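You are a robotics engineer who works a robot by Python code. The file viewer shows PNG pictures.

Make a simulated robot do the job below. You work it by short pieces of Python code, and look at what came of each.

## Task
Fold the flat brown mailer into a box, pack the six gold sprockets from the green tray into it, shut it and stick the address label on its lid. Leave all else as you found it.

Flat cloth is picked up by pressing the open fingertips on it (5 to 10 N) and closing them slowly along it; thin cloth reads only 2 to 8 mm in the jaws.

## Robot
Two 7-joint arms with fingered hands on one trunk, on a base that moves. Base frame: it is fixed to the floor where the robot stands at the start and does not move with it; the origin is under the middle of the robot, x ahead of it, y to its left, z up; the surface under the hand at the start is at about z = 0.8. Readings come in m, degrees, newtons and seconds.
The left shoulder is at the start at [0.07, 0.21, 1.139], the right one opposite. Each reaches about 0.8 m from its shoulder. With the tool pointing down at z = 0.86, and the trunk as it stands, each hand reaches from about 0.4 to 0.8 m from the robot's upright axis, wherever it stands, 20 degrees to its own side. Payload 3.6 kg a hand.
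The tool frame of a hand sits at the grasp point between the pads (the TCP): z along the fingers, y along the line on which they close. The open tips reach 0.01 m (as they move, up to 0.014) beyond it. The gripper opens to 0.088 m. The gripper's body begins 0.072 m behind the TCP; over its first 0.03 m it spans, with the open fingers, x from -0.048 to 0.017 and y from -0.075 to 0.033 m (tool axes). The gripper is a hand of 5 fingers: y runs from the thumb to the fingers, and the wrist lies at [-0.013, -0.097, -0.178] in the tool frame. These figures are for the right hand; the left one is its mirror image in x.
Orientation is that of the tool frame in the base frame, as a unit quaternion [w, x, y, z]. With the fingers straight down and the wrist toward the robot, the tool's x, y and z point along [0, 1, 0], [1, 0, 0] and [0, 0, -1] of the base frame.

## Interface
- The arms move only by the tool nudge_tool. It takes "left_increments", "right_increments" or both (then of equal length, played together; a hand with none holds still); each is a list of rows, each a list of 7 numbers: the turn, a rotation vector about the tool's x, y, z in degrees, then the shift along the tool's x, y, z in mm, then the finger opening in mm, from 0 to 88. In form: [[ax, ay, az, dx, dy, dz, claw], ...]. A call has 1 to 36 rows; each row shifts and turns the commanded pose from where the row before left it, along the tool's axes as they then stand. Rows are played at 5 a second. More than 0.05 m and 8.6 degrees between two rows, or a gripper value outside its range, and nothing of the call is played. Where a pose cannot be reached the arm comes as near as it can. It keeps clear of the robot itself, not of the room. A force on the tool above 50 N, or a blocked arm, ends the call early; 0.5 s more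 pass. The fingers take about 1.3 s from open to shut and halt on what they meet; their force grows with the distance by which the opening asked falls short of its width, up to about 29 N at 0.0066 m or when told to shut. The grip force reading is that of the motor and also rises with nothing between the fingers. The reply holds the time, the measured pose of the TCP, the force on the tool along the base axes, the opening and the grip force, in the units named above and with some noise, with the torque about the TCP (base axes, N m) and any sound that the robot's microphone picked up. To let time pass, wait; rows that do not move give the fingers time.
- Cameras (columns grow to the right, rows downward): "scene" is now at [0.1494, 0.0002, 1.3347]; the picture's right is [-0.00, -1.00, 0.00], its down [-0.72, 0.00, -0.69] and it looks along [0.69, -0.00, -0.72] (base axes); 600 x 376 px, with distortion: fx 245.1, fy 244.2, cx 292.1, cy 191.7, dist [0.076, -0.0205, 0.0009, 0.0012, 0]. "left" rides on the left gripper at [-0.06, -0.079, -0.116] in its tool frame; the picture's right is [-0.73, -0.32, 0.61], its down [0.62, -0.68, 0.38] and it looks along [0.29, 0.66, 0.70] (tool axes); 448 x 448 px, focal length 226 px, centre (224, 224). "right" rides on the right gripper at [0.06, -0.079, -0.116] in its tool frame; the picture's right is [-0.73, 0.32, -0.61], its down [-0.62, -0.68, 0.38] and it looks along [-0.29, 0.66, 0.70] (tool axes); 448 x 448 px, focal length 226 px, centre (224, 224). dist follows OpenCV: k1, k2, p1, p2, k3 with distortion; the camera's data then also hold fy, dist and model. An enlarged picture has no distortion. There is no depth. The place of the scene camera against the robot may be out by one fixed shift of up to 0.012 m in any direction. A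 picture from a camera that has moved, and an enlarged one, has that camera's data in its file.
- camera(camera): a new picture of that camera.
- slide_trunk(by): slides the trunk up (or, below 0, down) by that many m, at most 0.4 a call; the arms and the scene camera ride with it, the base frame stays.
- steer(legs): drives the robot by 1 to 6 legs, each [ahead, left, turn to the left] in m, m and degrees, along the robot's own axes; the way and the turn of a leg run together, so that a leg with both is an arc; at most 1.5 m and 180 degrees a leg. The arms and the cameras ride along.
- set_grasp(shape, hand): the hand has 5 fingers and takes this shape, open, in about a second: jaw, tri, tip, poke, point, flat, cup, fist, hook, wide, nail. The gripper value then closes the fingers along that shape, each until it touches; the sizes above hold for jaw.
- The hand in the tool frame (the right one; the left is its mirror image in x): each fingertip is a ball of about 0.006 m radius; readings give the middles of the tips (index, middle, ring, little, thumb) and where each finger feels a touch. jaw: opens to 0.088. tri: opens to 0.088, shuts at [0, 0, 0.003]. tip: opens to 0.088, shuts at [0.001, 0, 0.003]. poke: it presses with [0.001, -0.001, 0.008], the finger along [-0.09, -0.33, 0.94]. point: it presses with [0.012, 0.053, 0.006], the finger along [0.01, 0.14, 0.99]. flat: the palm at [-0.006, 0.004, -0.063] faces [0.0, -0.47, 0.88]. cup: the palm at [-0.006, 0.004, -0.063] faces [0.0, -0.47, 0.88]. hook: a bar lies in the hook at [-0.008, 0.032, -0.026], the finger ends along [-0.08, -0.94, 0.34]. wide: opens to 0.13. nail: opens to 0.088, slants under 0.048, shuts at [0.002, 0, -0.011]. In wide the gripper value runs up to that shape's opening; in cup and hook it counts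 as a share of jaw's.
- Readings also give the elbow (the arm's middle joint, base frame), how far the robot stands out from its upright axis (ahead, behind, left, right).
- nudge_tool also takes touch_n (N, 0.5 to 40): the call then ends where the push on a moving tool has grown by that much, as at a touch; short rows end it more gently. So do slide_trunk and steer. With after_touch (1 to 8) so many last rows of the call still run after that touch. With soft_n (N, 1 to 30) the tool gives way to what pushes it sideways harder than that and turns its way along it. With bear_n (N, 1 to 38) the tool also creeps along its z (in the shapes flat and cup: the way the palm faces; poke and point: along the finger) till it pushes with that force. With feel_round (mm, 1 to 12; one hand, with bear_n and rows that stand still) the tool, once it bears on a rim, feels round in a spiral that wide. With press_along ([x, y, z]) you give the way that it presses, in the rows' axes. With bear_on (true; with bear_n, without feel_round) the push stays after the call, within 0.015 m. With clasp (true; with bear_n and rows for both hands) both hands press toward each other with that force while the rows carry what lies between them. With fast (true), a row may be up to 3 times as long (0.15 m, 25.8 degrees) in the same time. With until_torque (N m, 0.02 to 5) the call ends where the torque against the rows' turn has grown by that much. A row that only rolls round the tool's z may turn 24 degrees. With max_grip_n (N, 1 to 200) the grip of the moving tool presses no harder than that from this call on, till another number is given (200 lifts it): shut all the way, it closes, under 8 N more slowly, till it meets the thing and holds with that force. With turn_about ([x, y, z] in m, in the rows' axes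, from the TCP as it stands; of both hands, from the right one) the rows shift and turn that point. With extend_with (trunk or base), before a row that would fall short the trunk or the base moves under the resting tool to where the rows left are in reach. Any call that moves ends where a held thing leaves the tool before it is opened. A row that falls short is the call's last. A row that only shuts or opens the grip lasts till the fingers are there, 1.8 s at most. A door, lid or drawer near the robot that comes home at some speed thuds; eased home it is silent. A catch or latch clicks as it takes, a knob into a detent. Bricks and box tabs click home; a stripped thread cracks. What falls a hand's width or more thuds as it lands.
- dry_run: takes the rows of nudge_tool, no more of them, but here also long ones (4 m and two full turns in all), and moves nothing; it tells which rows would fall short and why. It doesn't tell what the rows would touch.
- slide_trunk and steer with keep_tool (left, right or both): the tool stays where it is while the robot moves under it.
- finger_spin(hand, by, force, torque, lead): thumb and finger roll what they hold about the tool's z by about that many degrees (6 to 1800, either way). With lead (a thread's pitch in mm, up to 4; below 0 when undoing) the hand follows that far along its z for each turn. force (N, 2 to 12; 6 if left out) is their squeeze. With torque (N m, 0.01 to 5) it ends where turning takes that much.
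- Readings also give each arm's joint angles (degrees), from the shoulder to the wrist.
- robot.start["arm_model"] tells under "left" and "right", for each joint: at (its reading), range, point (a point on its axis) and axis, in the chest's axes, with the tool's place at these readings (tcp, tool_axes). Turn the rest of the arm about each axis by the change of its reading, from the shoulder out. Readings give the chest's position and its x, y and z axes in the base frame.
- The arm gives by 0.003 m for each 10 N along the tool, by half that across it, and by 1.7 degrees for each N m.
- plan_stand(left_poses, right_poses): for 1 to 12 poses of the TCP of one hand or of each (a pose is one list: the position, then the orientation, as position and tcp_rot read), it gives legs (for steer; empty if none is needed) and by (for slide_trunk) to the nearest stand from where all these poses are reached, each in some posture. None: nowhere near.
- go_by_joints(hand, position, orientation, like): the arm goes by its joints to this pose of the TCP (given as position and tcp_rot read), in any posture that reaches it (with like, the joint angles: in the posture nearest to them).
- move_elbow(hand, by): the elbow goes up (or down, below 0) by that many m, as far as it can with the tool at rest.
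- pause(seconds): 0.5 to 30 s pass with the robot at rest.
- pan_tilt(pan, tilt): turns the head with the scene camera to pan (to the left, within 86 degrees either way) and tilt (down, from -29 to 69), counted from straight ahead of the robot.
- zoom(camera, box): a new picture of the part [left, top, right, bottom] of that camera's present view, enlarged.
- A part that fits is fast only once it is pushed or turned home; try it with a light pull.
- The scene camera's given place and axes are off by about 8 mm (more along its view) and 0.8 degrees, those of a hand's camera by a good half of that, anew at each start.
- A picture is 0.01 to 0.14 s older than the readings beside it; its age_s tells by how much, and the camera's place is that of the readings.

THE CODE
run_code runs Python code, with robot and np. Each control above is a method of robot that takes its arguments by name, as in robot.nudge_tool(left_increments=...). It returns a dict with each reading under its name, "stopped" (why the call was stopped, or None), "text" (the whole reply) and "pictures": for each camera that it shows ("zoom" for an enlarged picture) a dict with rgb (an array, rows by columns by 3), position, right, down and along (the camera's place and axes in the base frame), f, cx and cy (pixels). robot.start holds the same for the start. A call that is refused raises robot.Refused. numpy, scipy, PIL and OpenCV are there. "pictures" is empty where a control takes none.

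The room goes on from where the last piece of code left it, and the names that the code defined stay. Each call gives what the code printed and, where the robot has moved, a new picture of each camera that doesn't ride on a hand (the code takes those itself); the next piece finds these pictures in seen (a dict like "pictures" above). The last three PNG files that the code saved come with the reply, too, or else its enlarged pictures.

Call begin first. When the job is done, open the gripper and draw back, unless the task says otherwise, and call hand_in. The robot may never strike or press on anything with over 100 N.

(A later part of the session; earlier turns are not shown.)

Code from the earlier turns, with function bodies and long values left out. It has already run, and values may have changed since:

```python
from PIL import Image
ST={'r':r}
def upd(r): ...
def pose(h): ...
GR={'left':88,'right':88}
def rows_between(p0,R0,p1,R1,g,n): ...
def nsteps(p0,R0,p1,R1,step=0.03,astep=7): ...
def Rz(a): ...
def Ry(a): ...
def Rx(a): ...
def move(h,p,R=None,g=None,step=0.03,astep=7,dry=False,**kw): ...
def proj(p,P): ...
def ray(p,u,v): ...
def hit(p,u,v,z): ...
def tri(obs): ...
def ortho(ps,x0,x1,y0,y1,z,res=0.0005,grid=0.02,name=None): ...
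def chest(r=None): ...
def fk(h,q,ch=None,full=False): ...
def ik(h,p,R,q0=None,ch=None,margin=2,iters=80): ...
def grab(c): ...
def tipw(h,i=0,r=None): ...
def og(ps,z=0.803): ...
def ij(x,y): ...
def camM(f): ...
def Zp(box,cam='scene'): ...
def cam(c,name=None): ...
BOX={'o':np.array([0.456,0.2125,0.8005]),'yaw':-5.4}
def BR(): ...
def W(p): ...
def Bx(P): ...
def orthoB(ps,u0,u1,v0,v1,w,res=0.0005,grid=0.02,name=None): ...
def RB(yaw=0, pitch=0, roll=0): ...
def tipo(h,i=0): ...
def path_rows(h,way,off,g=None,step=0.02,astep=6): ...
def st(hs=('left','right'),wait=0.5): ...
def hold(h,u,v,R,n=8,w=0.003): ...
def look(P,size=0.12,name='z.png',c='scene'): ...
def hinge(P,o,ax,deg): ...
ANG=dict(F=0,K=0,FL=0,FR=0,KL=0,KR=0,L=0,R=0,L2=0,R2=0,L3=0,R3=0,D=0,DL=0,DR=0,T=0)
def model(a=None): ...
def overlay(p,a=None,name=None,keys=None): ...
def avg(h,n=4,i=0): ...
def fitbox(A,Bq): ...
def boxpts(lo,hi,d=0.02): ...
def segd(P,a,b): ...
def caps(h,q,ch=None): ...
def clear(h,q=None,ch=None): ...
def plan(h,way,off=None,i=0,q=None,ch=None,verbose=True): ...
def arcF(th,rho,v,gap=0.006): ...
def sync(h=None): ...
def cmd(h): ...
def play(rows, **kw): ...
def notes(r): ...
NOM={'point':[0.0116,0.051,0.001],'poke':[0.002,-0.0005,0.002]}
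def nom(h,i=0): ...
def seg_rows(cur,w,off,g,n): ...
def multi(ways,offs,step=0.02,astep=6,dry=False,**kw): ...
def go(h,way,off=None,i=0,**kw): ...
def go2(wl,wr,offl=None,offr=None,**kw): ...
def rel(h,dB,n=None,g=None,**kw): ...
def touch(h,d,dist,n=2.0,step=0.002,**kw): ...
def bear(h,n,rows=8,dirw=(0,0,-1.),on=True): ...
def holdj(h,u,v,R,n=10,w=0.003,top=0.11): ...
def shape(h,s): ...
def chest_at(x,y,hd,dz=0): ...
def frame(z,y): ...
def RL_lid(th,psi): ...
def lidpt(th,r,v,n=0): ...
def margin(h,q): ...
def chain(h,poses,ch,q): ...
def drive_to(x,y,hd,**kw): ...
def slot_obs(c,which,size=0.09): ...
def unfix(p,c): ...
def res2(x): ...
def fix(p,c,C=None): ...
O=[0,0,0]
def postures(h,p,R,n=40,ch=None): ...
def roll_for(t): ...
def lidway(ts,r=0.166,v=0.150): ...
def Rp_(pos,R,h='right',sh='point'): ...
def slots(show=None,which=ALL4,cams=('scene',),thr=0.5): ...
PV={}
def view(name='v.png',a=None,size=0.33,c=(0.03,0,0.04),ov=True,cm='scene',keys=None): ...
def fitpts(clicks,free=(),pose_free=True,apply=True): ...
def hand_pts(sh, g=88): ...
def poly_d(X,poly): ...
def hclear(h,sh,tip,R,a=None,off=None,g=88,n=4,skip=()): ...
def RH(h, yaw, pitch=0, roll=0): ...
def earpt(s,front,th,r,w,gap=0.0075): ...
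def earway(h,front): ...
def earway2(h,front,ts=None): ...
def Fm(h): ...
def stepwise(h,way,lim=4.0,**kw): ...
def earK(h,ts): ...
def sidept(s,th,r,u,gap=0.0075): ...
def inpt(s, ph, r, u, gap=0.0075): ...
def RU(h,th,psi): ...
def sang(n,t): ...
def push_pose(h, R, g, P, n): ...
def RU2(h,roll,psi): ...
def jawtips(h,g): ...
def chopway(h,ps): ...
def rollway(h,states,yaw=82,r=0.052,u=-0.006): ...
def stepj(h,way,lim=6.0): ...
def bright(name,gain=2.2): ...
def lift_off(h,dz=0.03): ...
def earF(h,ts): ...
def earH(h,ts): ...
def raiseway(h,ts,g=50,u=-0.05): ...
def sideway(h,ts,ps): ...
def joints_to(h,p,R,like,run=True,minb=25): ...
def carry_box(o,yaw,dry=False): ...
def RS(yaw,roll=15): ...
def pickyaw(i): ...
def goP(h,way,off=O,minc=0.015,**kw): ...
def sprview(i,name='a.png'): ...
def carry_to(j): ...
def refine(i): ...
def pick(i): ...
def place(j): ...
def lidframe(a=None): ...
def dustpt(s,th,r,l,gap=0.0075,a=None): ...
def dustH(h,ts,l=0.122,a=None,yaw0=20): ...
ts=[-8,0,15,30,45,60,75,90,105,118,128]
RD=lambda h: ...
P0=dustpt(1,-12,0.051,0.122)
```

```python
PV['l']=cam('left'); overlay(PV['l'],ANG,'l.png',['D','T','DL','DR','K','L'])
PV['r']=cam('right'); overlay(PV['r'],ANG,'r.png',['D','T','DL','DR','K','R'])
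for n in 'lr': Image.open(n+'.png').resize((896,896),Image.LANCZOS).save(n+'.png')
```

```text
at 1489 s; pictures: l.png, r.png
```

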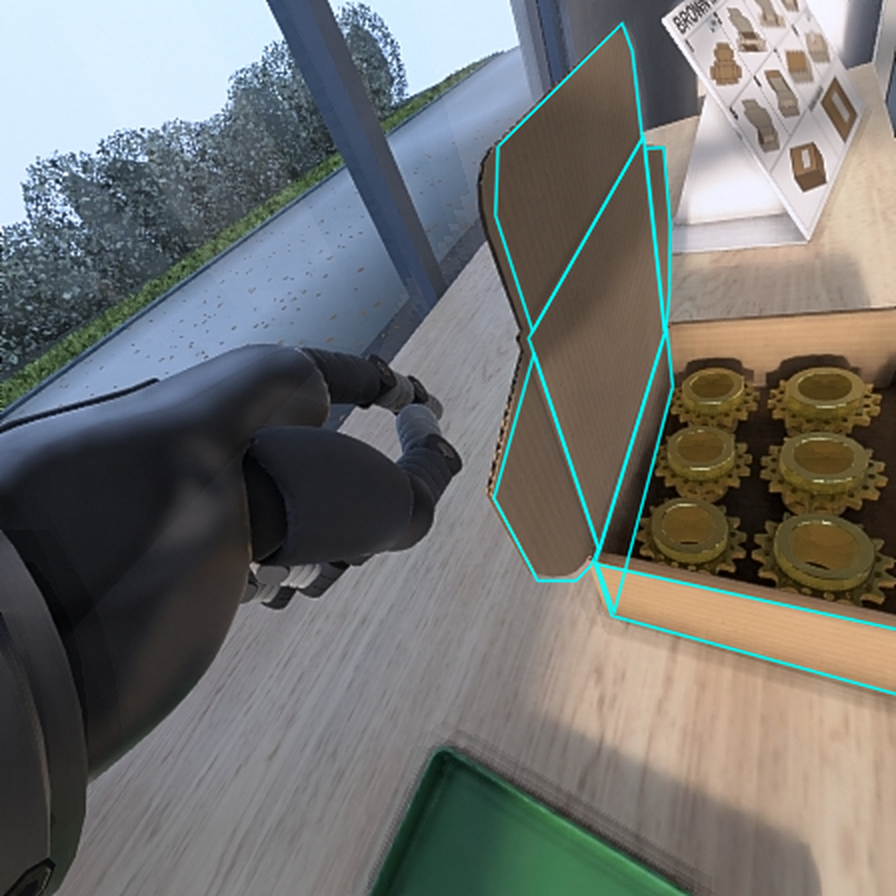

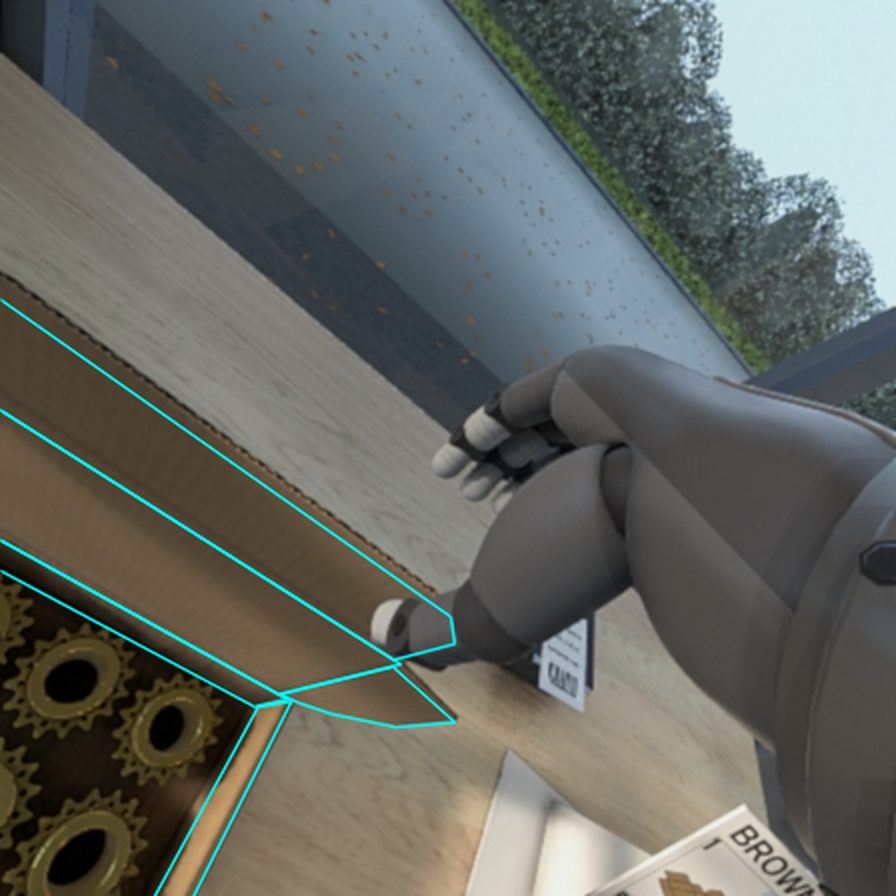

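```python
ANG['D']=-1.5
o,e,n=lidframe(); Pp=o+0.192*e+[0,-0.06,0]; print(Pp)
go('right',[(W(Pp+[0.002,0,0.078]),RH('right',0,2),50)],off=O)
go('right',[(W(Pp),RH('right',0,1.5),50)],off=O,step=0.006,touch_n=2.5); st(['right'])
robot.nudge_tool(right_increments=[[0,0,0,0,0,0,20]]*3); GR['right']=20
upd(robot.nudge_tool(right_increments=[[0,0,0,0,0,0,0]]*3,max_grip_n=20)); GR['right']=0
st(['right']); print(ST['r']['right_opening'],ST['r']['right_gripper_force'])
PV['l']=cam('left'); overlay(PV['l'],ANG,'l.png',['D','T','DL','DR','K','L']);Image.open('l.png').resize((896,896),Image.LANCZOS).save('l.png')
```

```text
[ 0.0941 -0.06    0.2663]
right tip [ 0.1264 -0.0538  0.2648] th [ 0.0643 -0.0582  0.2644] F [-0.39  0.13  0.42] touch None J [  90   24 -108   94   47  -65   88]
right tip [ 0.0982 -0.0542  0.2638] th [ 0.0881 -0.0604  0.264 ] F [ 0.31 -0.93  0.07] touch [[0.0071, -0.0001, 0.0026], [-0.008, 0.0, 0.0035], [-0.0232, 0.0008, -0.0003], [-0.0352, 0.0005, -0.0103], [0.0008, -0.0027, 0.0026]] J [  90   24 -108   94   47  -64   88]
0.0 20.3
at 1498 s; pictures: scene, l.png
```

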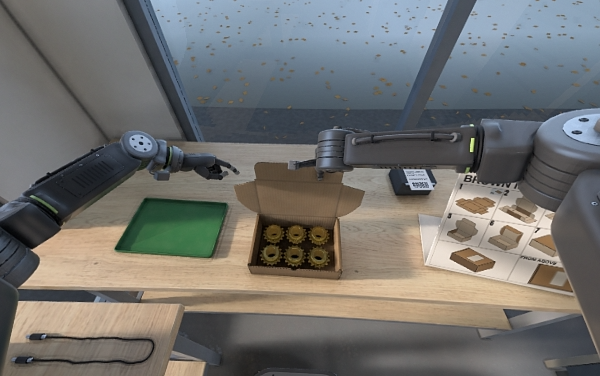

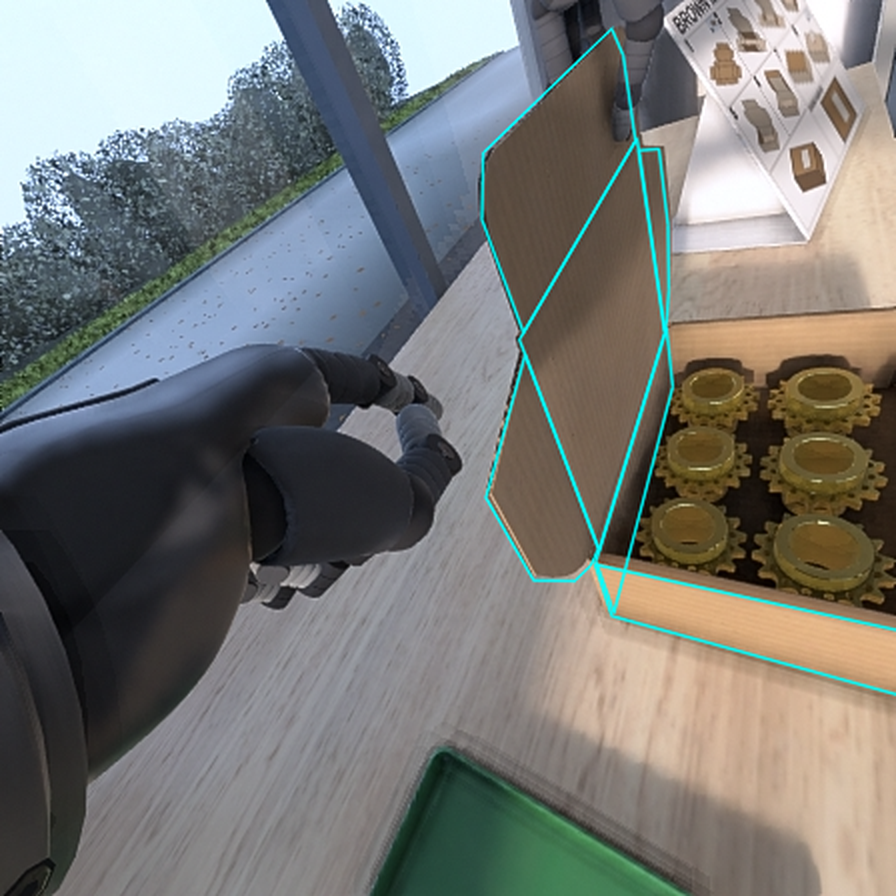

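```python
def dpath(h,ts,l=0.121,R=None): s=1 if h=='left' else -1; return [(t,dustpt(s,t,0.051-max(t,0)*0.00004,l),RD(h) if R is None else R) for t in ts]
go('left',[(dpath('left',[-10])[0][1],RD('left'))],step=0.006,touch_n=2.0); st(['left'])
stepwise('left',dpath('left',[0,10,20,30,45,60,75]),lim=6.0); st()
view('v.png',{'DL':75},size=0.36,c=(0.05,0,0.18),keys=['D','T','DL','DR','F','L','R'])
PV['l']=cam('left'); overlay(PV['l'],{'DL':75},'l.png',['D','T','DL','DR','K','L']);Image.open('l.png').resize((896,896),Image.LANCZOS).save('l.png')
```

```text
left tip [0.1059 0.1697 0.1957] th [0.0894 0.194  0.2123] F [0.04 0.01 0.14] touch None J [ 52  45 -64  63 120 -52 -52]
0 [0.1 0.4 0.4] 0.6 [] | 10 [ 1.4 -0.1  0. ] 1.4 [0] | 20 [ 2.3  0.2 -0.2] 2.3 [0] | 30 [ 3.4 -0.2 -0.3] 3.4 [0] | 45 [ 2.9  0.4 -0.6] 3.0 [0] | 60 [1.  2.1 0.6] 2.4 [0] | 75 [1.1 1.5 0.3] 1.9 [0] | 
left tip [0.0463 0.1388 0.1993] th [0.0287 0.1636 0.2149] F [ 0.02  1.9  -0.42] touch [[-0.0162, 0.0565, 0.0038], None, None, None, None] J [ 46  55 -66  85 114 -41 -40]
right tip [ 0.0983 -0.0552  0.2632] th [ 0.0884 -0.0587  0.2639] F [-0.17 -1.43 -0.24] touch [[0.004, 0.0005, 0.0031], [-0.0072, 0.0009, 0.0033], [-0.0217, 0.0013, -0.001], [-0.0349, 0.0014, -0.0107], [0.0003, -0.0023, 0.0027]] J [  89   24 -108   94   47  -64   88]
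at 1512 s; pictures: scene, v.png, l.png
```

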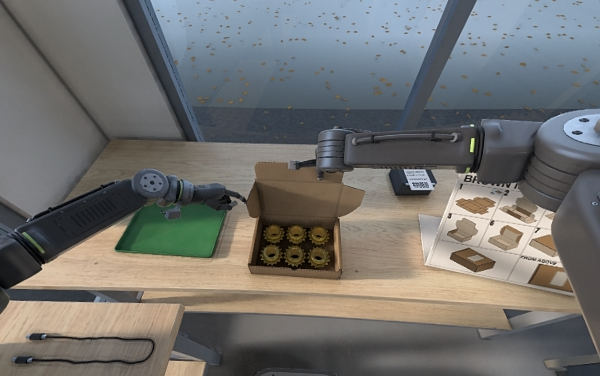

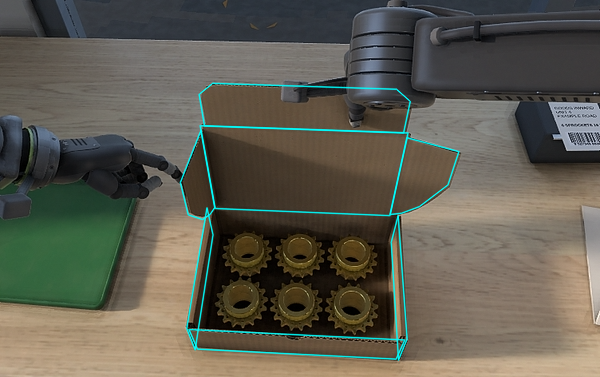

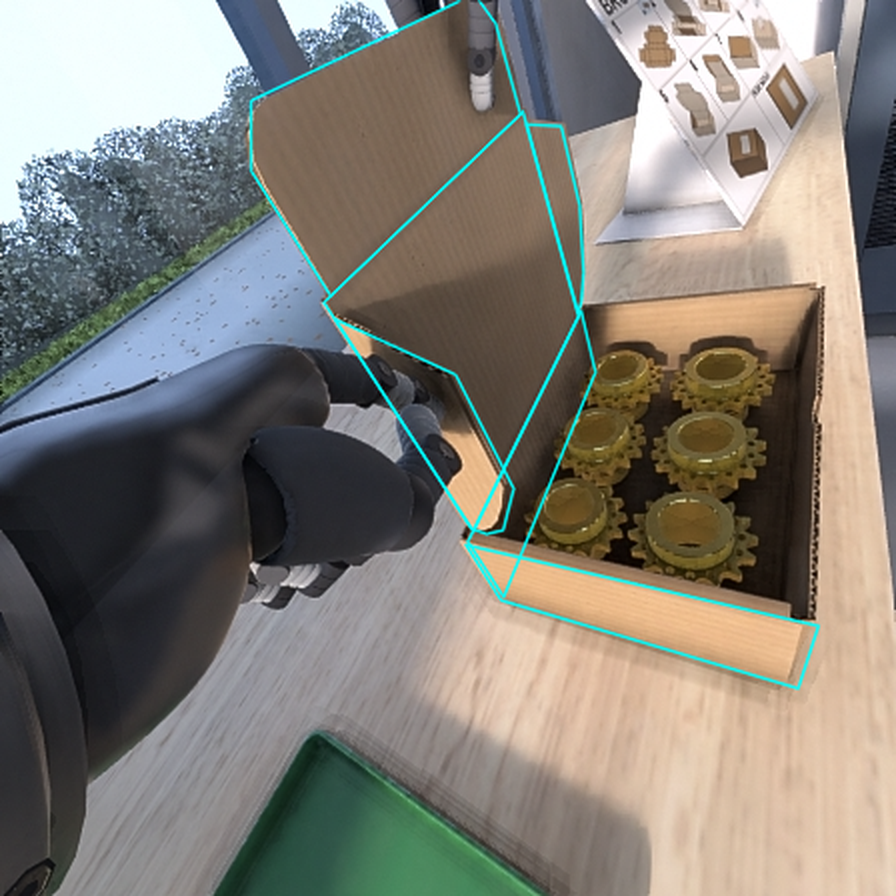

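```python
stepwise('left',dpath('left',[90,100,110,118]),lim=6.0); st(['left'])
view('a.png',{'DL':118},size=0.22,c=(0.05,0.07,0.18),keys=['D','T','DL','DR','F','L','R'])
stepwise('left',dpath('left',[108,98,90,82,74,66]),lim=6.0); st(['left'])
view('v.png',{'DL':85},size=0.22,c=(0.05,0.07,0.18),keys=['D','T','DL','DR','F','L','R'])
PV['l']=cam('left'); overlay(PV['l'],{'DL':85},'l.png',['D','T','DL','DR','K','L']);Image.open('l.png').resize((896,896),Image.LANCZOS).save('l.png')
```

```text
90 [-0.1  2.3 -0.6] 2.4 [0] | 100 [ 0.3  2.3 -0.7] 2.5 [0] | 110 [ 0.1  1.5 -0.5] 1.6 [0] | 118 [-0.1  1.8  0.1] 1.8 [0] | 
left tip [0.0482 0.1026 0.1993] th [0.0297 0.1283 0.2151] F [-0.59  1.49  0.12] touch [[-0.0166, 0.0573, 0.004], None, None, None, None] J [ 49  53 -71  89 110 -37 -33]
108 [-0.5  1.3  0.4] 1.4 [0] | 98 [ 0.4  0.9 -0.1] 1.0 [0] | 90 [-0.1  0.4 -0.1] 0.4 [0] | 82 [-0.3  0.  -0.2] 0.4 [] | 74 [-0.2  0.  -0.3] 0.3 [] | 66 [-0.3 -0.1 -0.1] 0.4 [] | 
left tip [0.0512 0.146  0.1989] th [0.0327 0.1708 0.2158] F [ 0.32 -0.1   0.6 ] touch None J [ 47  56 -67  84 116 -42 -42]
at 1528 s; pictures: scene, a.png, v.png, l.png
```

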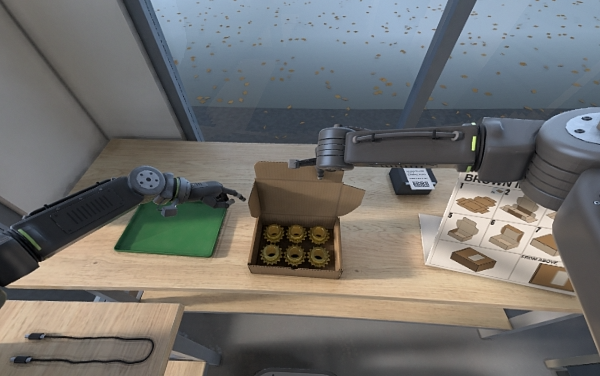

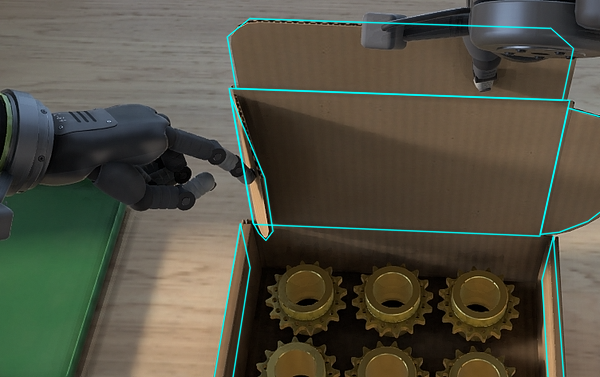

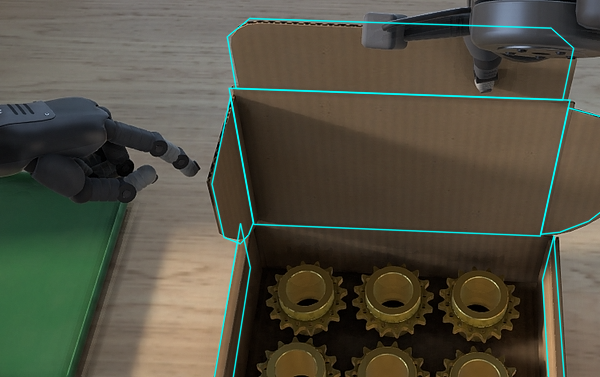

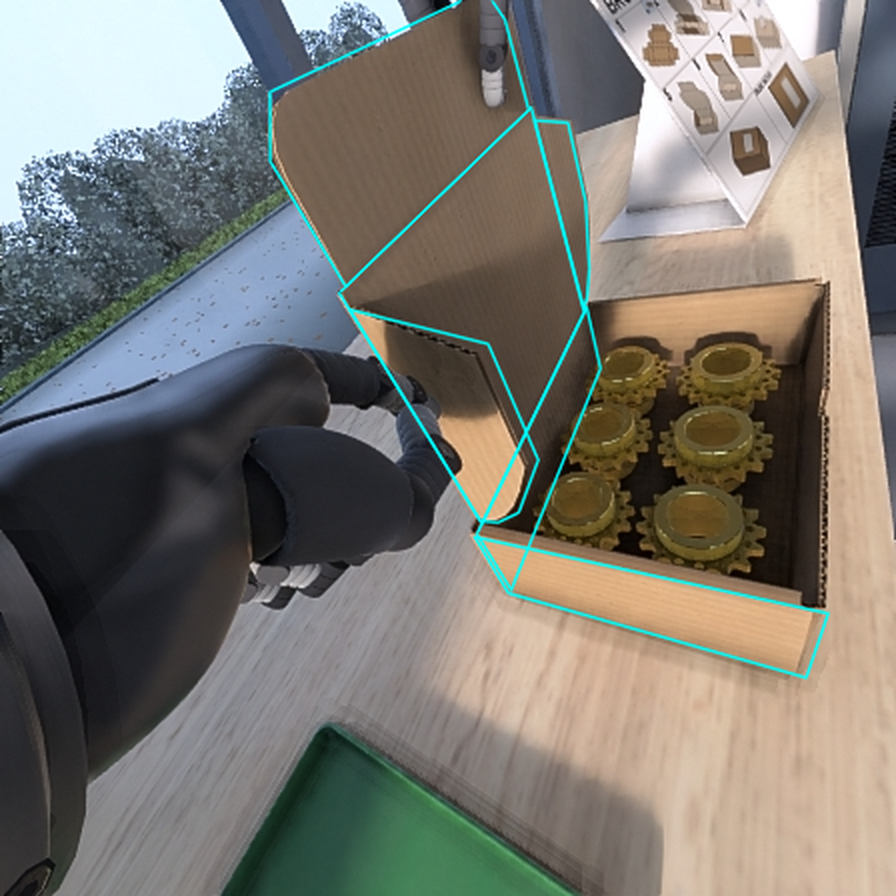

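```python
go('left',[(P,R) for t,P,R in dpath('left',[80,90,100,110])],step=0.006)
stepwise('left',dpath('left',[118,125,131]),lim=6.0); st(['left'])
view('a.png',{'DL':128},size=0.16,c=(0.05,0.09,0.18),keys=['D','T','DL','DR','F','L','R'])
go('left',[(P,R) for t,P,R in dpath('left',[120,110,100,90,80,72])],step=0.006); st(['left'],1.5)
view('v.png',{'DL':93},size=0.16,c=(0.05,0.09,0.18),keys=['D','T','DL','DR','F','L','R'])
PV['l']=cam('left'); overlay(PV['l'],{'DL':93},'l.png',['D','T','DL','DR','K','L']);Image.open('l.png').resize((896,896),Image.LANCZOS).save('l.png')
```

```text
118 [-0.6  1.3  0.6] 1.5 [0] | 125 [-1.2  1.2  0.7] 1.8 [0] | 131 [-0.9  2.3  0.2] 2.5 [0] | 
left tip [0.0515 0.0968 0.1978] th [0.0343 0.1214 0.2149] F [-0.86  1.89  0.41] touch [[-0.0105, 0.0564, 0.0042], None, None, None, None] J [ 50  52 -72  88 109 -37 -32]
left tip [0.0475 0.1398 0.2001] th [0.0292 0.1649 0.216 ] F [-0.2   0.1   0.02] touch None J [ 47  56 -67  85 115 -41 -41]
at 1538 s; pictures: scene, a.png, v.png, l.png
```

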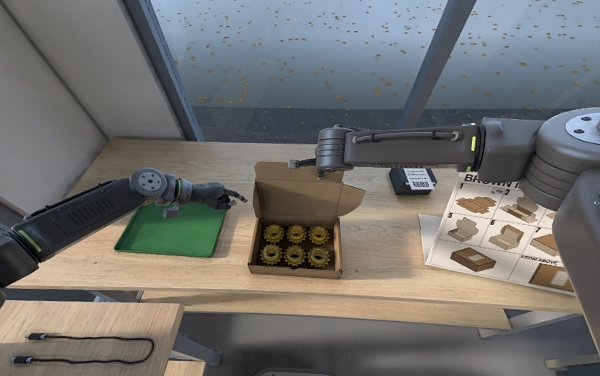

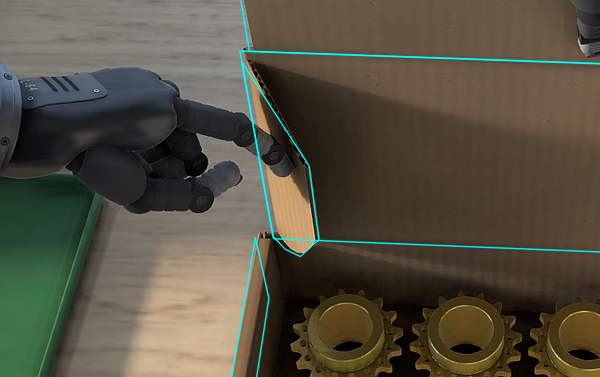

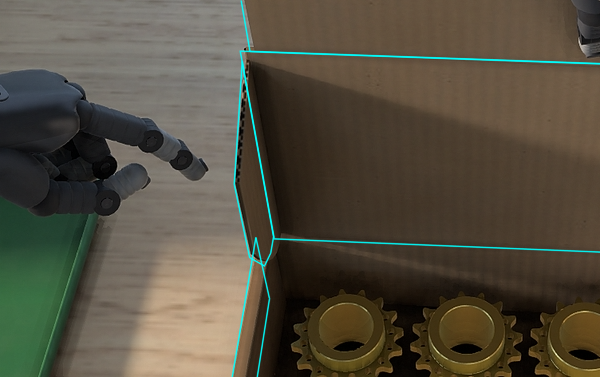

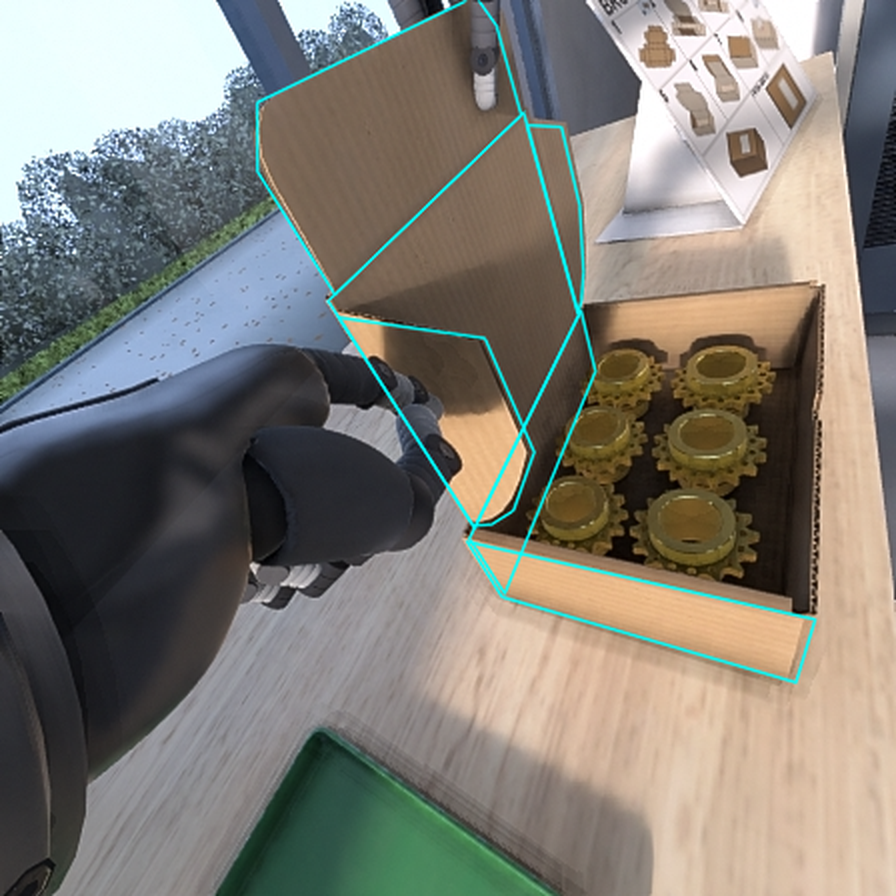

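```python
go('left',[(P,R) for t,P,R in dpath('left',[85,100,112,124,131,135.5])],step=0.006); st(['left'],1.0)
go('left',[(P,R) for t,P,R in dpath('left',[124,110,100,90,80,72])],step=0.006); st(['left'],1.0)
view('v.png',{'DL':95},size=0.16,c=(0.05,0.09,0.18),keys=['D','T','DL','DR','F','L','R'])
ANG['DL']=95
go('left',[(W([0.02,0.19,0.23]),RD('left')),(W([0.0,0.22,0.33]),RD('left'))])
play({'right':[[0,0,0,0,0,0,50]]*4})
go('right',[(W(Pp+[0.002,0,0.08]),RH('right',0,2),50)],off=O); st()
```

```text
left tip [0.0546 0.0946 0.1974] th [0.0373 0.1183 0.2153] F [-1.35  1.57  0.69] touch [[-0.0079, 0.0571, 0.0053], None, None, None, None] J [ 49  51 -70  87 108 -38 -32]
left tip [0.0491 0.142  0.1992] th [0.0308 0.1671 0.2158] F [ 0.09  0.34 -0.05] touch None J [ 47  56 -68  85 116 -41 -41]
left tip [0.0012 0.219  0.3311] th [-0.0171  0.2442  0.3476] F [ 0.02 -0.18  0.01] touch None J [ 53  77 -62 101 124 -52 -37]
right tip [ 0.1259 -0.054   0.3443] th [ 0.0629 -0.0599  0.3438] F [-0.29 -0.07 -0.17] touch None J [  99   25 -105   98   57  -69   83]
at 1553 s; pictures: scene, v.png
```

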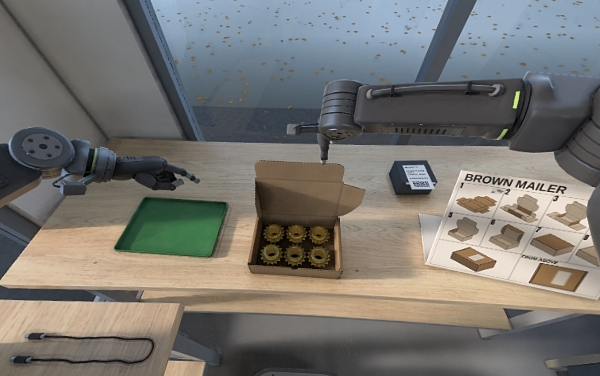

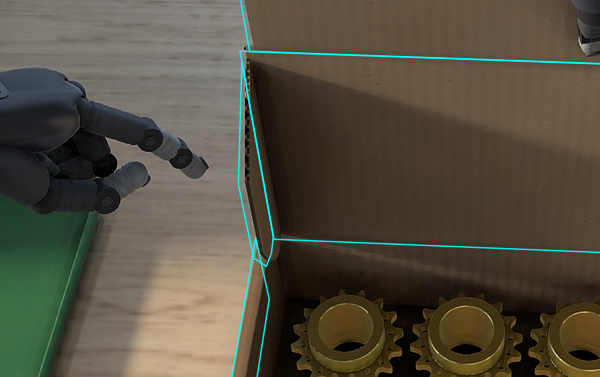

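```python
P0=dustpt(-1,-12,0.051,0.122)
wayR=[(W([0.06,-0.14,0.37]),RH('right',20,5,8)),(W([0.08,-0.20,0.33]),RD('right'))]
plan('right',wayR,off=O)
q,_,_=plan('right',wayR,off=O,verbose=False)
plan('right',[(W([0.115,-0.20,0.27]),RD('right')),(P0+[0.005,0,0.045],RD('right'))]+[(P,R) for t,P,R in dpath('right',[-10,20,45,75,100,120,135])],off=np.array(NOM['point']),q=q)
PpL=Pp*[1,-1,1]
plan('left',[(W([0.02,0.14,0.36]),RH('left',15,8,5)),(W(PpL+[0.002,0,0.078]),RH('left',0,2)),(W(PpL),RH('left',0,1.5))],off=O)
print(hclear('left','jaw',W(PpL),RH('left',0,1.5),off=O,g=50,n=6))
```

```text
right [ 0.06 -0.14  0.37] err 0.000 [ 101   51 -105  111   65  -47   56] (0.284, 'palm', 'card')
right [ 0.08 -0.2   0.33] err 0.000 [ 83  55 -92  86 126 -43 -28] (0.169, 'wrist', 'card')
right [ 0.115 -0.2    0.27 ] err 0.000 [ 72  54 -89  74 133 -45 -45] (0.087, 'wrist', 'card')
right [ 0.114 -0.168  0.241] err 0.000 [ 70  50 -90  74 132 -40 -44] (0.089, 'fore', 'card')
right [ 0.107 -0.169  0.195] err 0.000 [ 64  48 -89  70 134 -38 -51] (0.063, 'fore', 'card')
right [ 0.081 -0.17   0.196] err 0.000 [ 63  53 -90  78 132 -34 -48] (0.082, 'fore', 'card')
right [ 0.062 -0.16   0.197] err 0.000 [ 64  55 -92  85 130 -30 -45] (0.101, 'fore', 'card')
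right [ 0.047 -0.14   0.197] err 0.000 [ 66  56 -96  90 126 -26 -39] (0.123, 'fore', 'card')
right [ 0.043 -0.119  0.197] err 0.000 [ 68  54 -99  92 123 -23 -34] (0.136, 'fore', 'card')
right [ 0.047 -0.103  0.197] err 0.000 [  69   51 -101   92  121  -21  -31] (0.144, 'fore', 'card')
right [ 0.054 -0.093  0.197] err 0.000 [  70   49 -101   90  121  -21  -30] (0.147, 'fore', 'card')
left [0.02 0.14 0.36] err 0.000 [ 68  58 -69 123  51 -64  52] (0.315, 'palm', 'tray')
left [0.096 0.06  0.344] err 0.000 [ 80  31 -81  98  46 -79  68] (0.38, 'palm', 'tray')
left [0.094 0.06  0.266] err 0.000 [ 73  30 -85  95  39 -72  71] (0.314, 'palm', 'table')
[(20, 'curl', 'T'), (20, 'index', 'T'), (21, 'palm', 'T'), (23, 'thumb', 'T'), (30, 'thumb', 'D'), (33, 'curl', 'D')]
at 1553 s; pictures: none, as the robot has not moved
```

```python
goP('right',wayR); shape('right','point'); st(['right'])
shape('left','jaw')
goP('left',[(W([0.02,0.14,0.36]),RH('left',15,8,5),50),(W(PpL+[0.002,0,0.078]),RH('left',0,2),50)]); st(['left'])
goP('right',[(W([0.115,-0.20,0.27]),RD('right')),(P0+[0.005,0,0.045],RD('right'))],off=nom('right'),minc=0.04)
PV['r']=cam('right'); overlay(PV['r'],ANG,'r.png',['D','T','DL','DR','K','R']);Image.open('r.png').resize((896,896),Image.LANCZOS).save('r.png')
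```

```text
right tip [ 0.108  -0.1541  0.3436] th [ 0.0894 -0.1804  0.3601] F [-0.41  0.14 -0.06] touch None J [ 81  56 -90  87 123 -43 -26]
left tip [0.1274 0.0557 0.344 ] th [0.0648 0.0611 0.3431] F [ 0.01  0.43 -0.26] touch None J [ 86  32 -88 100  50 -76  71]
at 1566 s; pictures: scene, r.png
```

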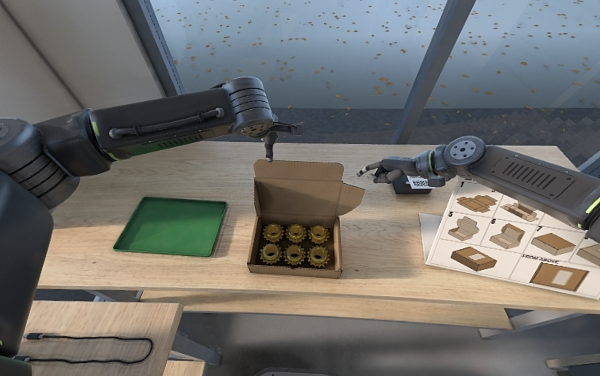

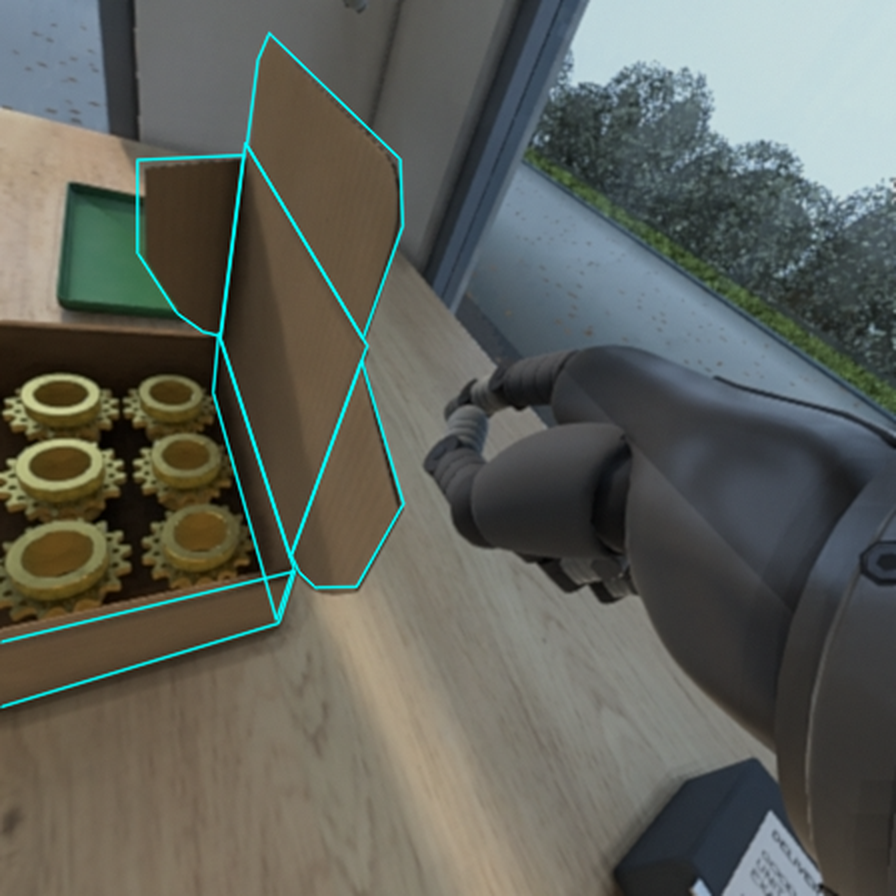

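```python
go('left',[(W(PpL),RH('left',0,1.5),50)],off=O,step=0.006,touch_n=2.5)
robot.nudge_tool(left_increments=[[0,0,0,0,0,0,20]]*3); GR['left']=20
upd(robot.nudge_tool(left_increments=[[0,0,0,0,0,0,0]]*3,max_grip_n=20)); GR['left']=0
st(['left']); print(ST['r']['left_opening'],ST['r']['left_gripper_force'])
go('right',[(dpath('right',[-10])[0][1],RD('right'))],step=0.006,touch_n=2.0); st(['right']); print(clear('right'))
ok=stepwise('right',dpath('right',[0,10,20,30,45,60,75,90,100,110,118]),lim=6.0); st()
view('v.png',{'DR':116},size=0.16,c=(0.05,-0.09,0.18),keys=['D','T','DL','DR','F','L','R'])
PV['r']=cam('right'); overlay(PV['r'],{'DR':116},'r.png',['D','T','DL','DR','K','R']);Image.open('r.png').resize((896,896),Image.LANCZOS).save('r.png')
```

```text
left tip [0.0983 0.0529 0.2643] th [0.0886 0.0606 0.263 ] F [-0.16  0.04  0.49] touch [[-0.0069, 0.0003, 0.002], [0.0116, 0.0008, 0.0048], [0.0233, -0.0001, 0.0003], [0.0359, 0.0, -0.0099], [-0.0003, -0.0029, 0.0025]] J [ 82  31 -98  97  43 -66  78]
0.0 19.9
right tip [ 0.1085 -0.166   0.1962] th [ 0.0912 -0.192   0.2132] F [-0.35 -0.71  0.26] touch [None, None, None, None, [0.0157, 0.0274, -0.0168]] J [ 63  49 -87  72 131 -38 -49]
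[(0.067, 'fore', 'card'), (0.075, 'wrist', 'card'), (0.099, 'palm', 'card')]
0 [ 0.1 -0.2  0.1] 0.3 [] | 10 [0.8 0.2 0. ] 0.8 [0] | 20 [ 2.4 -0.7  0.1] 2.5 [0] | 30 [ 3.3 -0.8  0.3] 3.5 [0] | 45 [ 3.7 -1.1 -0.4] 3.9 [0] | 60 [ 1.4 -2.5  0.2] 2.8 [0] | 75 [ 1.5 -2.6 -0.4] 3.1 [0] | 90 [ 0.2 -1.8 -0.4] 1.8 [0] | 100 [ 0.1 -2.2  0.3] 2.3 [0] | 110 [-0.7 -2.  -0.6] 2.2 [0] | 118 [-0.4 -2.4 -0.2] 2.4 [0] | 
left tip [0.0998 0.0551 0.2635] th [0.0884 0.0594 0.2628] F [0.06 0.14 0.35] touch [[-0.0038, 0.0006, 0.0012], [0.0089, 0.001, 0.0031], [0.0239, 0.0008, 0.0003], [0.0356, 0.0013, -0.0113], [-0.0006, -0.0012, 0.0034]] J [ 82  31 -98  97  43 -66  78]
right tip [ 0.0457 -0.1034  0.1991] th [ 0.0295 -0.129   0.2165] F [-0.52 -1.98 -0.67] touch [[0.0166, 0.0571, 0.0036], None, None, None, None] J [ 68  52 -98  93 117 -21 -28]
at 1594 s; pictures: scene, v.png, r.png
```

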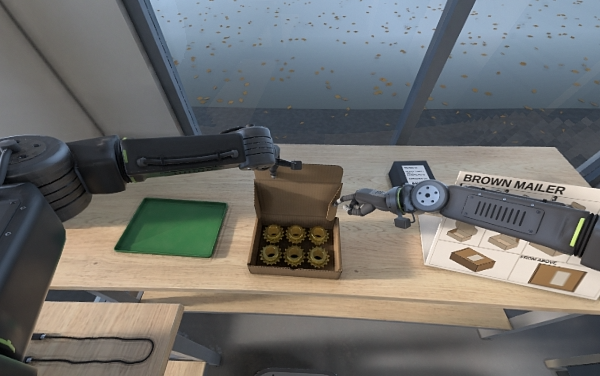

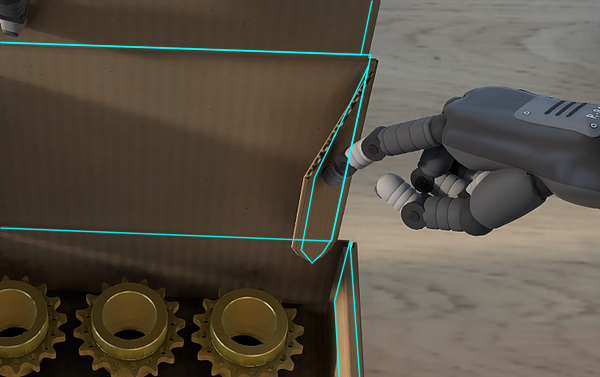

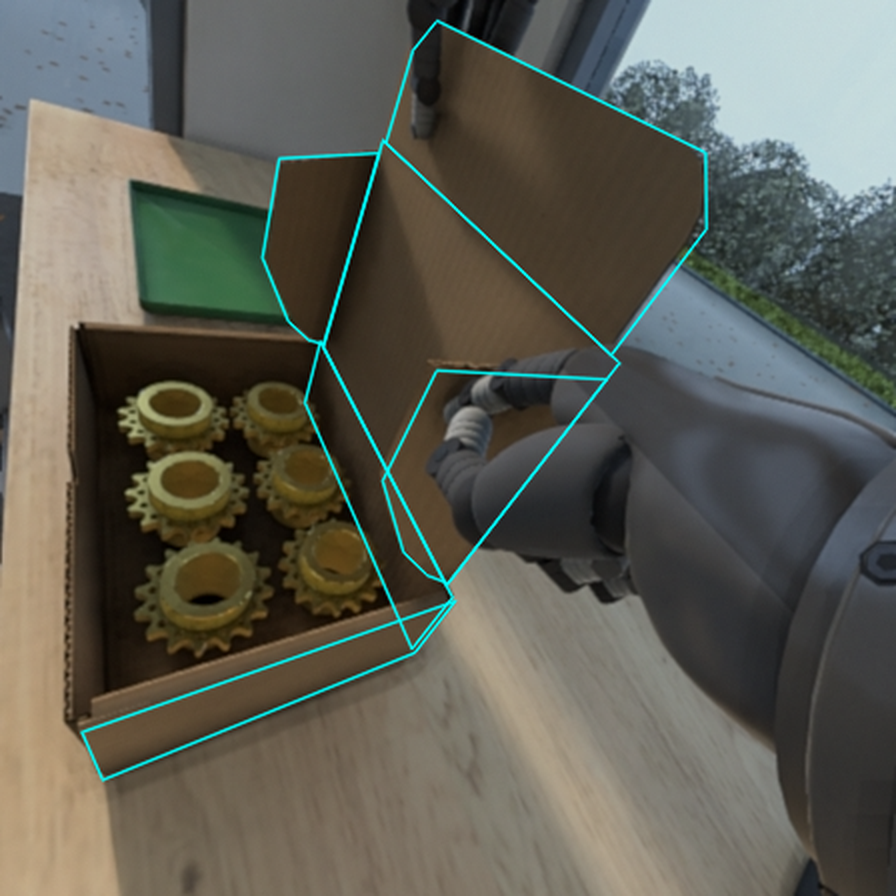

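```python
stepwise('right',dpath('right',[125]),lim=6.0); st(['right'],1.0)
go('right',[(P,R) for t,P,R in dpath('right',[115,105,95,85,75,65])],step=0.006); st(['right'],1.5)
view('v.png',{'DR':95},size=0.2,c=(0.05,0,0.16),keys=['D','T','DL','DR','F','L','R'])
view('a.png',{'DR':95},size=0.11,c=(0.05,-0.11,0.16),keys=['D','T','DL','DR','F','L','R'])
view('b.png',{'DR':95},size=0.11,c=(0.05,0.11,0.16),keys=['D','T','DL','DR','F','L','R'])
```

```text
125 [-1.1 -2.5 -0. ] 2.7 [0] | 
right tip [ 0.0483 -0.0985  0.1988] th [ 0.0314 -0.1237  0.2163] F [-1.11 -2.29 -0.27] touch [[0.009, 0.0578, 0.0038], None, None, None, None] J [  70   51 -102   93  119  -20  -28]
right tip [ 0.0509 -0.1443  0.1973] th [ 0.0339 -0.1684  0.2156] F [-0.06  0.21 -0.13] touch None J [ 64  56 -94  90 124 -27 -38]
at 1601 s; pictures: scene, v.png, a.png, b.png
```

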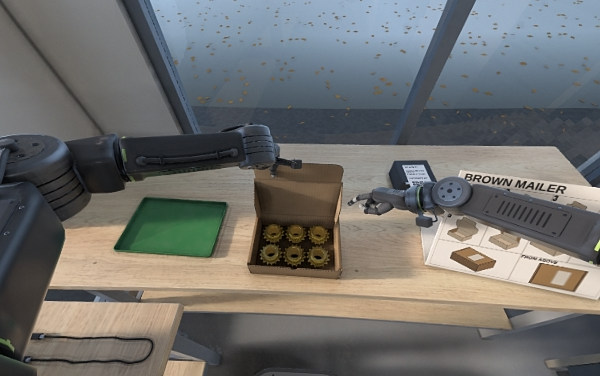

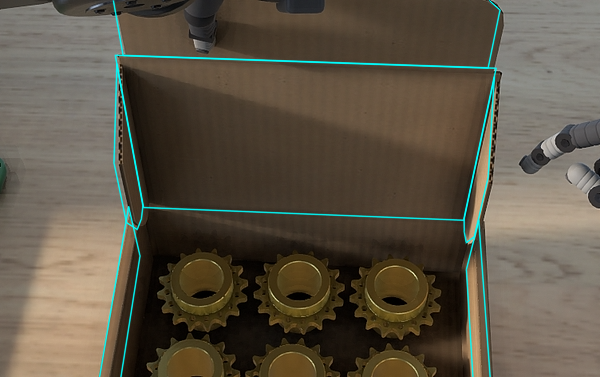

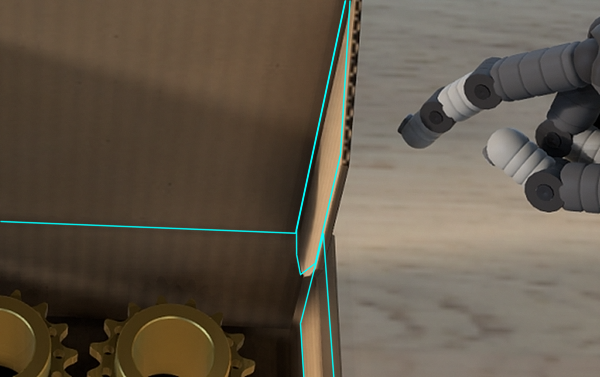

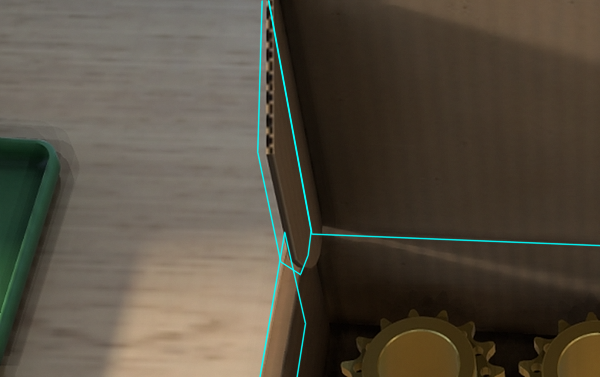

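```python
BOX['o']=BOX['o']+np.array([0,-0.0025,0]); ANG['DR']=95; ANG['DL']=95
play({'left':[[0,0,0,0,0,0,50]]*4})
p,R=cmd('left'); go('left',[(p+[0.002,0,0.08],RH('left',0,2),50)],off=O)
def tuckpt(th,r,v,gap=0.0075,a=None):
    o,e,n=lidframe(a); t=np.radians(th); d=np.cos(t)*e-np.sin(t)*n; nr=np.cos(t)*n+np.sin(t)*e
    return W(o+0.1655*e+np.array([0,v,0])+r*d+gap*nr)
def lidp(l,v,gap,a=None):
    o,e,n=lidframe(a); return W(o+l*e+np.array([0,v,0])+gap*n)
for t in (0,20,45,75,100):
    P=tuckpt(t,0.054-t*0.00006,0.03); res=[]
    for yaw in (30,45,60,75,90):
      for pitch in (-10,0,10,20):
        for roll in (-15,0,15):
            c=hclear('left','point',P,RH('left',yaw,pitch,roll),{'T':t},n=12)
            ci=min(x[0] for x in c if x[1]=='index'); co=min([x for x in c if x[1]!='index'] or [(99,)])
            res.append((min(co[0],12)+3*min(ci,0),ci,co,yaw,pitch,roll))
    res.sort(key=lambda x:-x[0])
    print(t,[(r[1],r[2][0],r[3:]) for r in res[:12]])
for yaw in (0,10,20):
  for pitch in (45,55,65):
    print(yaw,pitch,hclear('right','point',lidp(0.118,-0.02,-0.0075),RH('right',yaw,pitch),{'T':102},n=5))
Image.new('RGB',(8,8)).save('n.png')
```

```text
0 [(0, 11, (30, -10, 0)), (0, 9, (45, -10, 0)), (0, 9, (90, -10, 15)), (0, 8, (30, -10, 15)), (0, 8, (60, -10, 0)), (0, 7, (45, -10, 15)), (0, 7, (75, -10, 15)), (0, 7, (90, -10, 0)), (-2, 12, (30, -10, -15)), (0, 6, (60, -10, 15)), (0, 6, (75, -10, 0)), (0, 6, (90, 0, 15))]
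20 [(0, 13, (90, -10, 15)), (0, 11, (90, 0, 15)), (0, 10, (30, -10, -15)), (0, 10, (30, -10, 0)), (0, 10, (30, 0, -15)), (0, 10, (45, -10, -15)), (0, 10, (75, -10, 15)), (0, 10, (90, -10, 0)), (0, 9, (30, -10, 15)), (0, 9, (30, 0, 0)), (0, 9, (30, 10, 0)), (0, 9, (45, -10, 0))]
45 [(0, 12, (30, -10, -15)), (0, 13, (30, -10, 0)), (0, 13, (30, -10, 15)), (0, 12, (45, -10, -15)), (0, 13, (45, -10, 0)), (0, 13, (45, -10, 15)), (0, 13, (60, -10, 0)), (0, 15, (60, -10, 15)), (0, 14, (75, -10, 0)), (0, 17, (75, -10, 15)), (0, 13, (75, 0, 15)), (0, 12, (90, -10, -15))]
75 [(0, 20, (30, -10, -15)), (0, 21, (30, -10, 0)), (0, 22, (30, -10, 15)), (0, 17, (30, 0, -15)), (0, 18, (30, 0, 0)), (0, 17, (30, 0, 15)), (0, 14, (30, 10, -15)), (0, 14, (30, 10, 0)), (0, 20, (45, -10, -15)), (0, 21, (45, -10, 0)), (0, 22, (45, -10, 15)), (0, 16, (45, 0, -15))]
100 [(0, 28, (30, -10, -15)), (0, 29, (30, -10, 0)), (0, 29, (30, -10, 15)), (0, 25, (30, 0, -15)), (0, 26, (30, 0, 0)), (0, 24, (30, 0, 15)), (0, 21, (30, 10, -15)), (0, 22, (30, 10, 0)), (0, 18, (30, 10, 15)), (0, 18, (30, 20, -15)), (0, 18, (30, 20, 0)), (0, 28, (45, -10, -15))]
0 45 [(0, 'index', 'D'), (5, 'curl', 'T'), (6, 'index', 'T'), (6, 'palm', 'T'), (31, 'thumb', 'T')]
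0 55 [(0, 'index', 'D'), (16, 'curl', 'T'), (16, 'index', 'T'), (17, 'palm', 'T'), (33, 'thumb', 'D')]
0 65 [(0, 'index', 'D'), (25, 'index', 'T'), (27, 'cam', 'F'), (28, 'curl', 'T'), (28, 'palm', 'T')]
10 45 [(-2, 'palm', 'T'), (0, 'index', 'D'), (2, 'curl', 'T'), (6, 'index', 'T'), (24, 'palm', 'DR')]
10 55 [(0, 'index', 'D'), (11, 'palm', 'T'), (14, 'curl', 'T'), (16, 'index', 'T'), (23, 'palm', 'DR')]
10 65 [(0, 'index', 'D'), (24, 'palm', 'DR'), (24, 'palm', 'T'), (25, 'index', 'T'), (25, 'wrist', 'F')]
20 45 [(-6, 'palm', 'T'), (0, 'index', 'D'), (1, 'curl', 'T'), (5, 'index', 'T'), (11, 'palm', 'DR')]
20 55 [(0, 'index', 'D'), (7, 'palm', 'T'), (10, 'palm', 'DR'), (13, 'curl', 'T'), (14, 'curl', 'DR')]
20 65 [(0, 'index', 'D'), (9, 'palm', 'DR'), (14, 'curl', 'DR'), (21, 'palm', 'T'), (21, 'wrist', 'F')]
at 1605 s; pictures: scene, n.png
```

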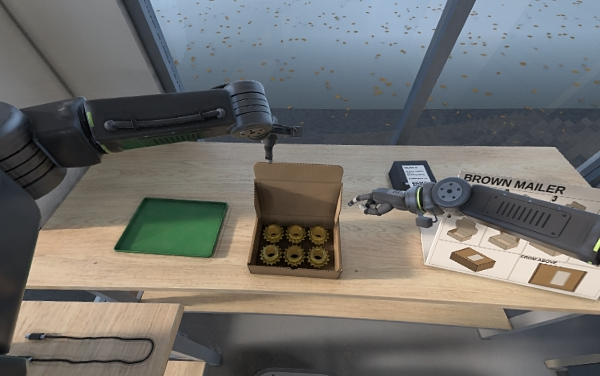

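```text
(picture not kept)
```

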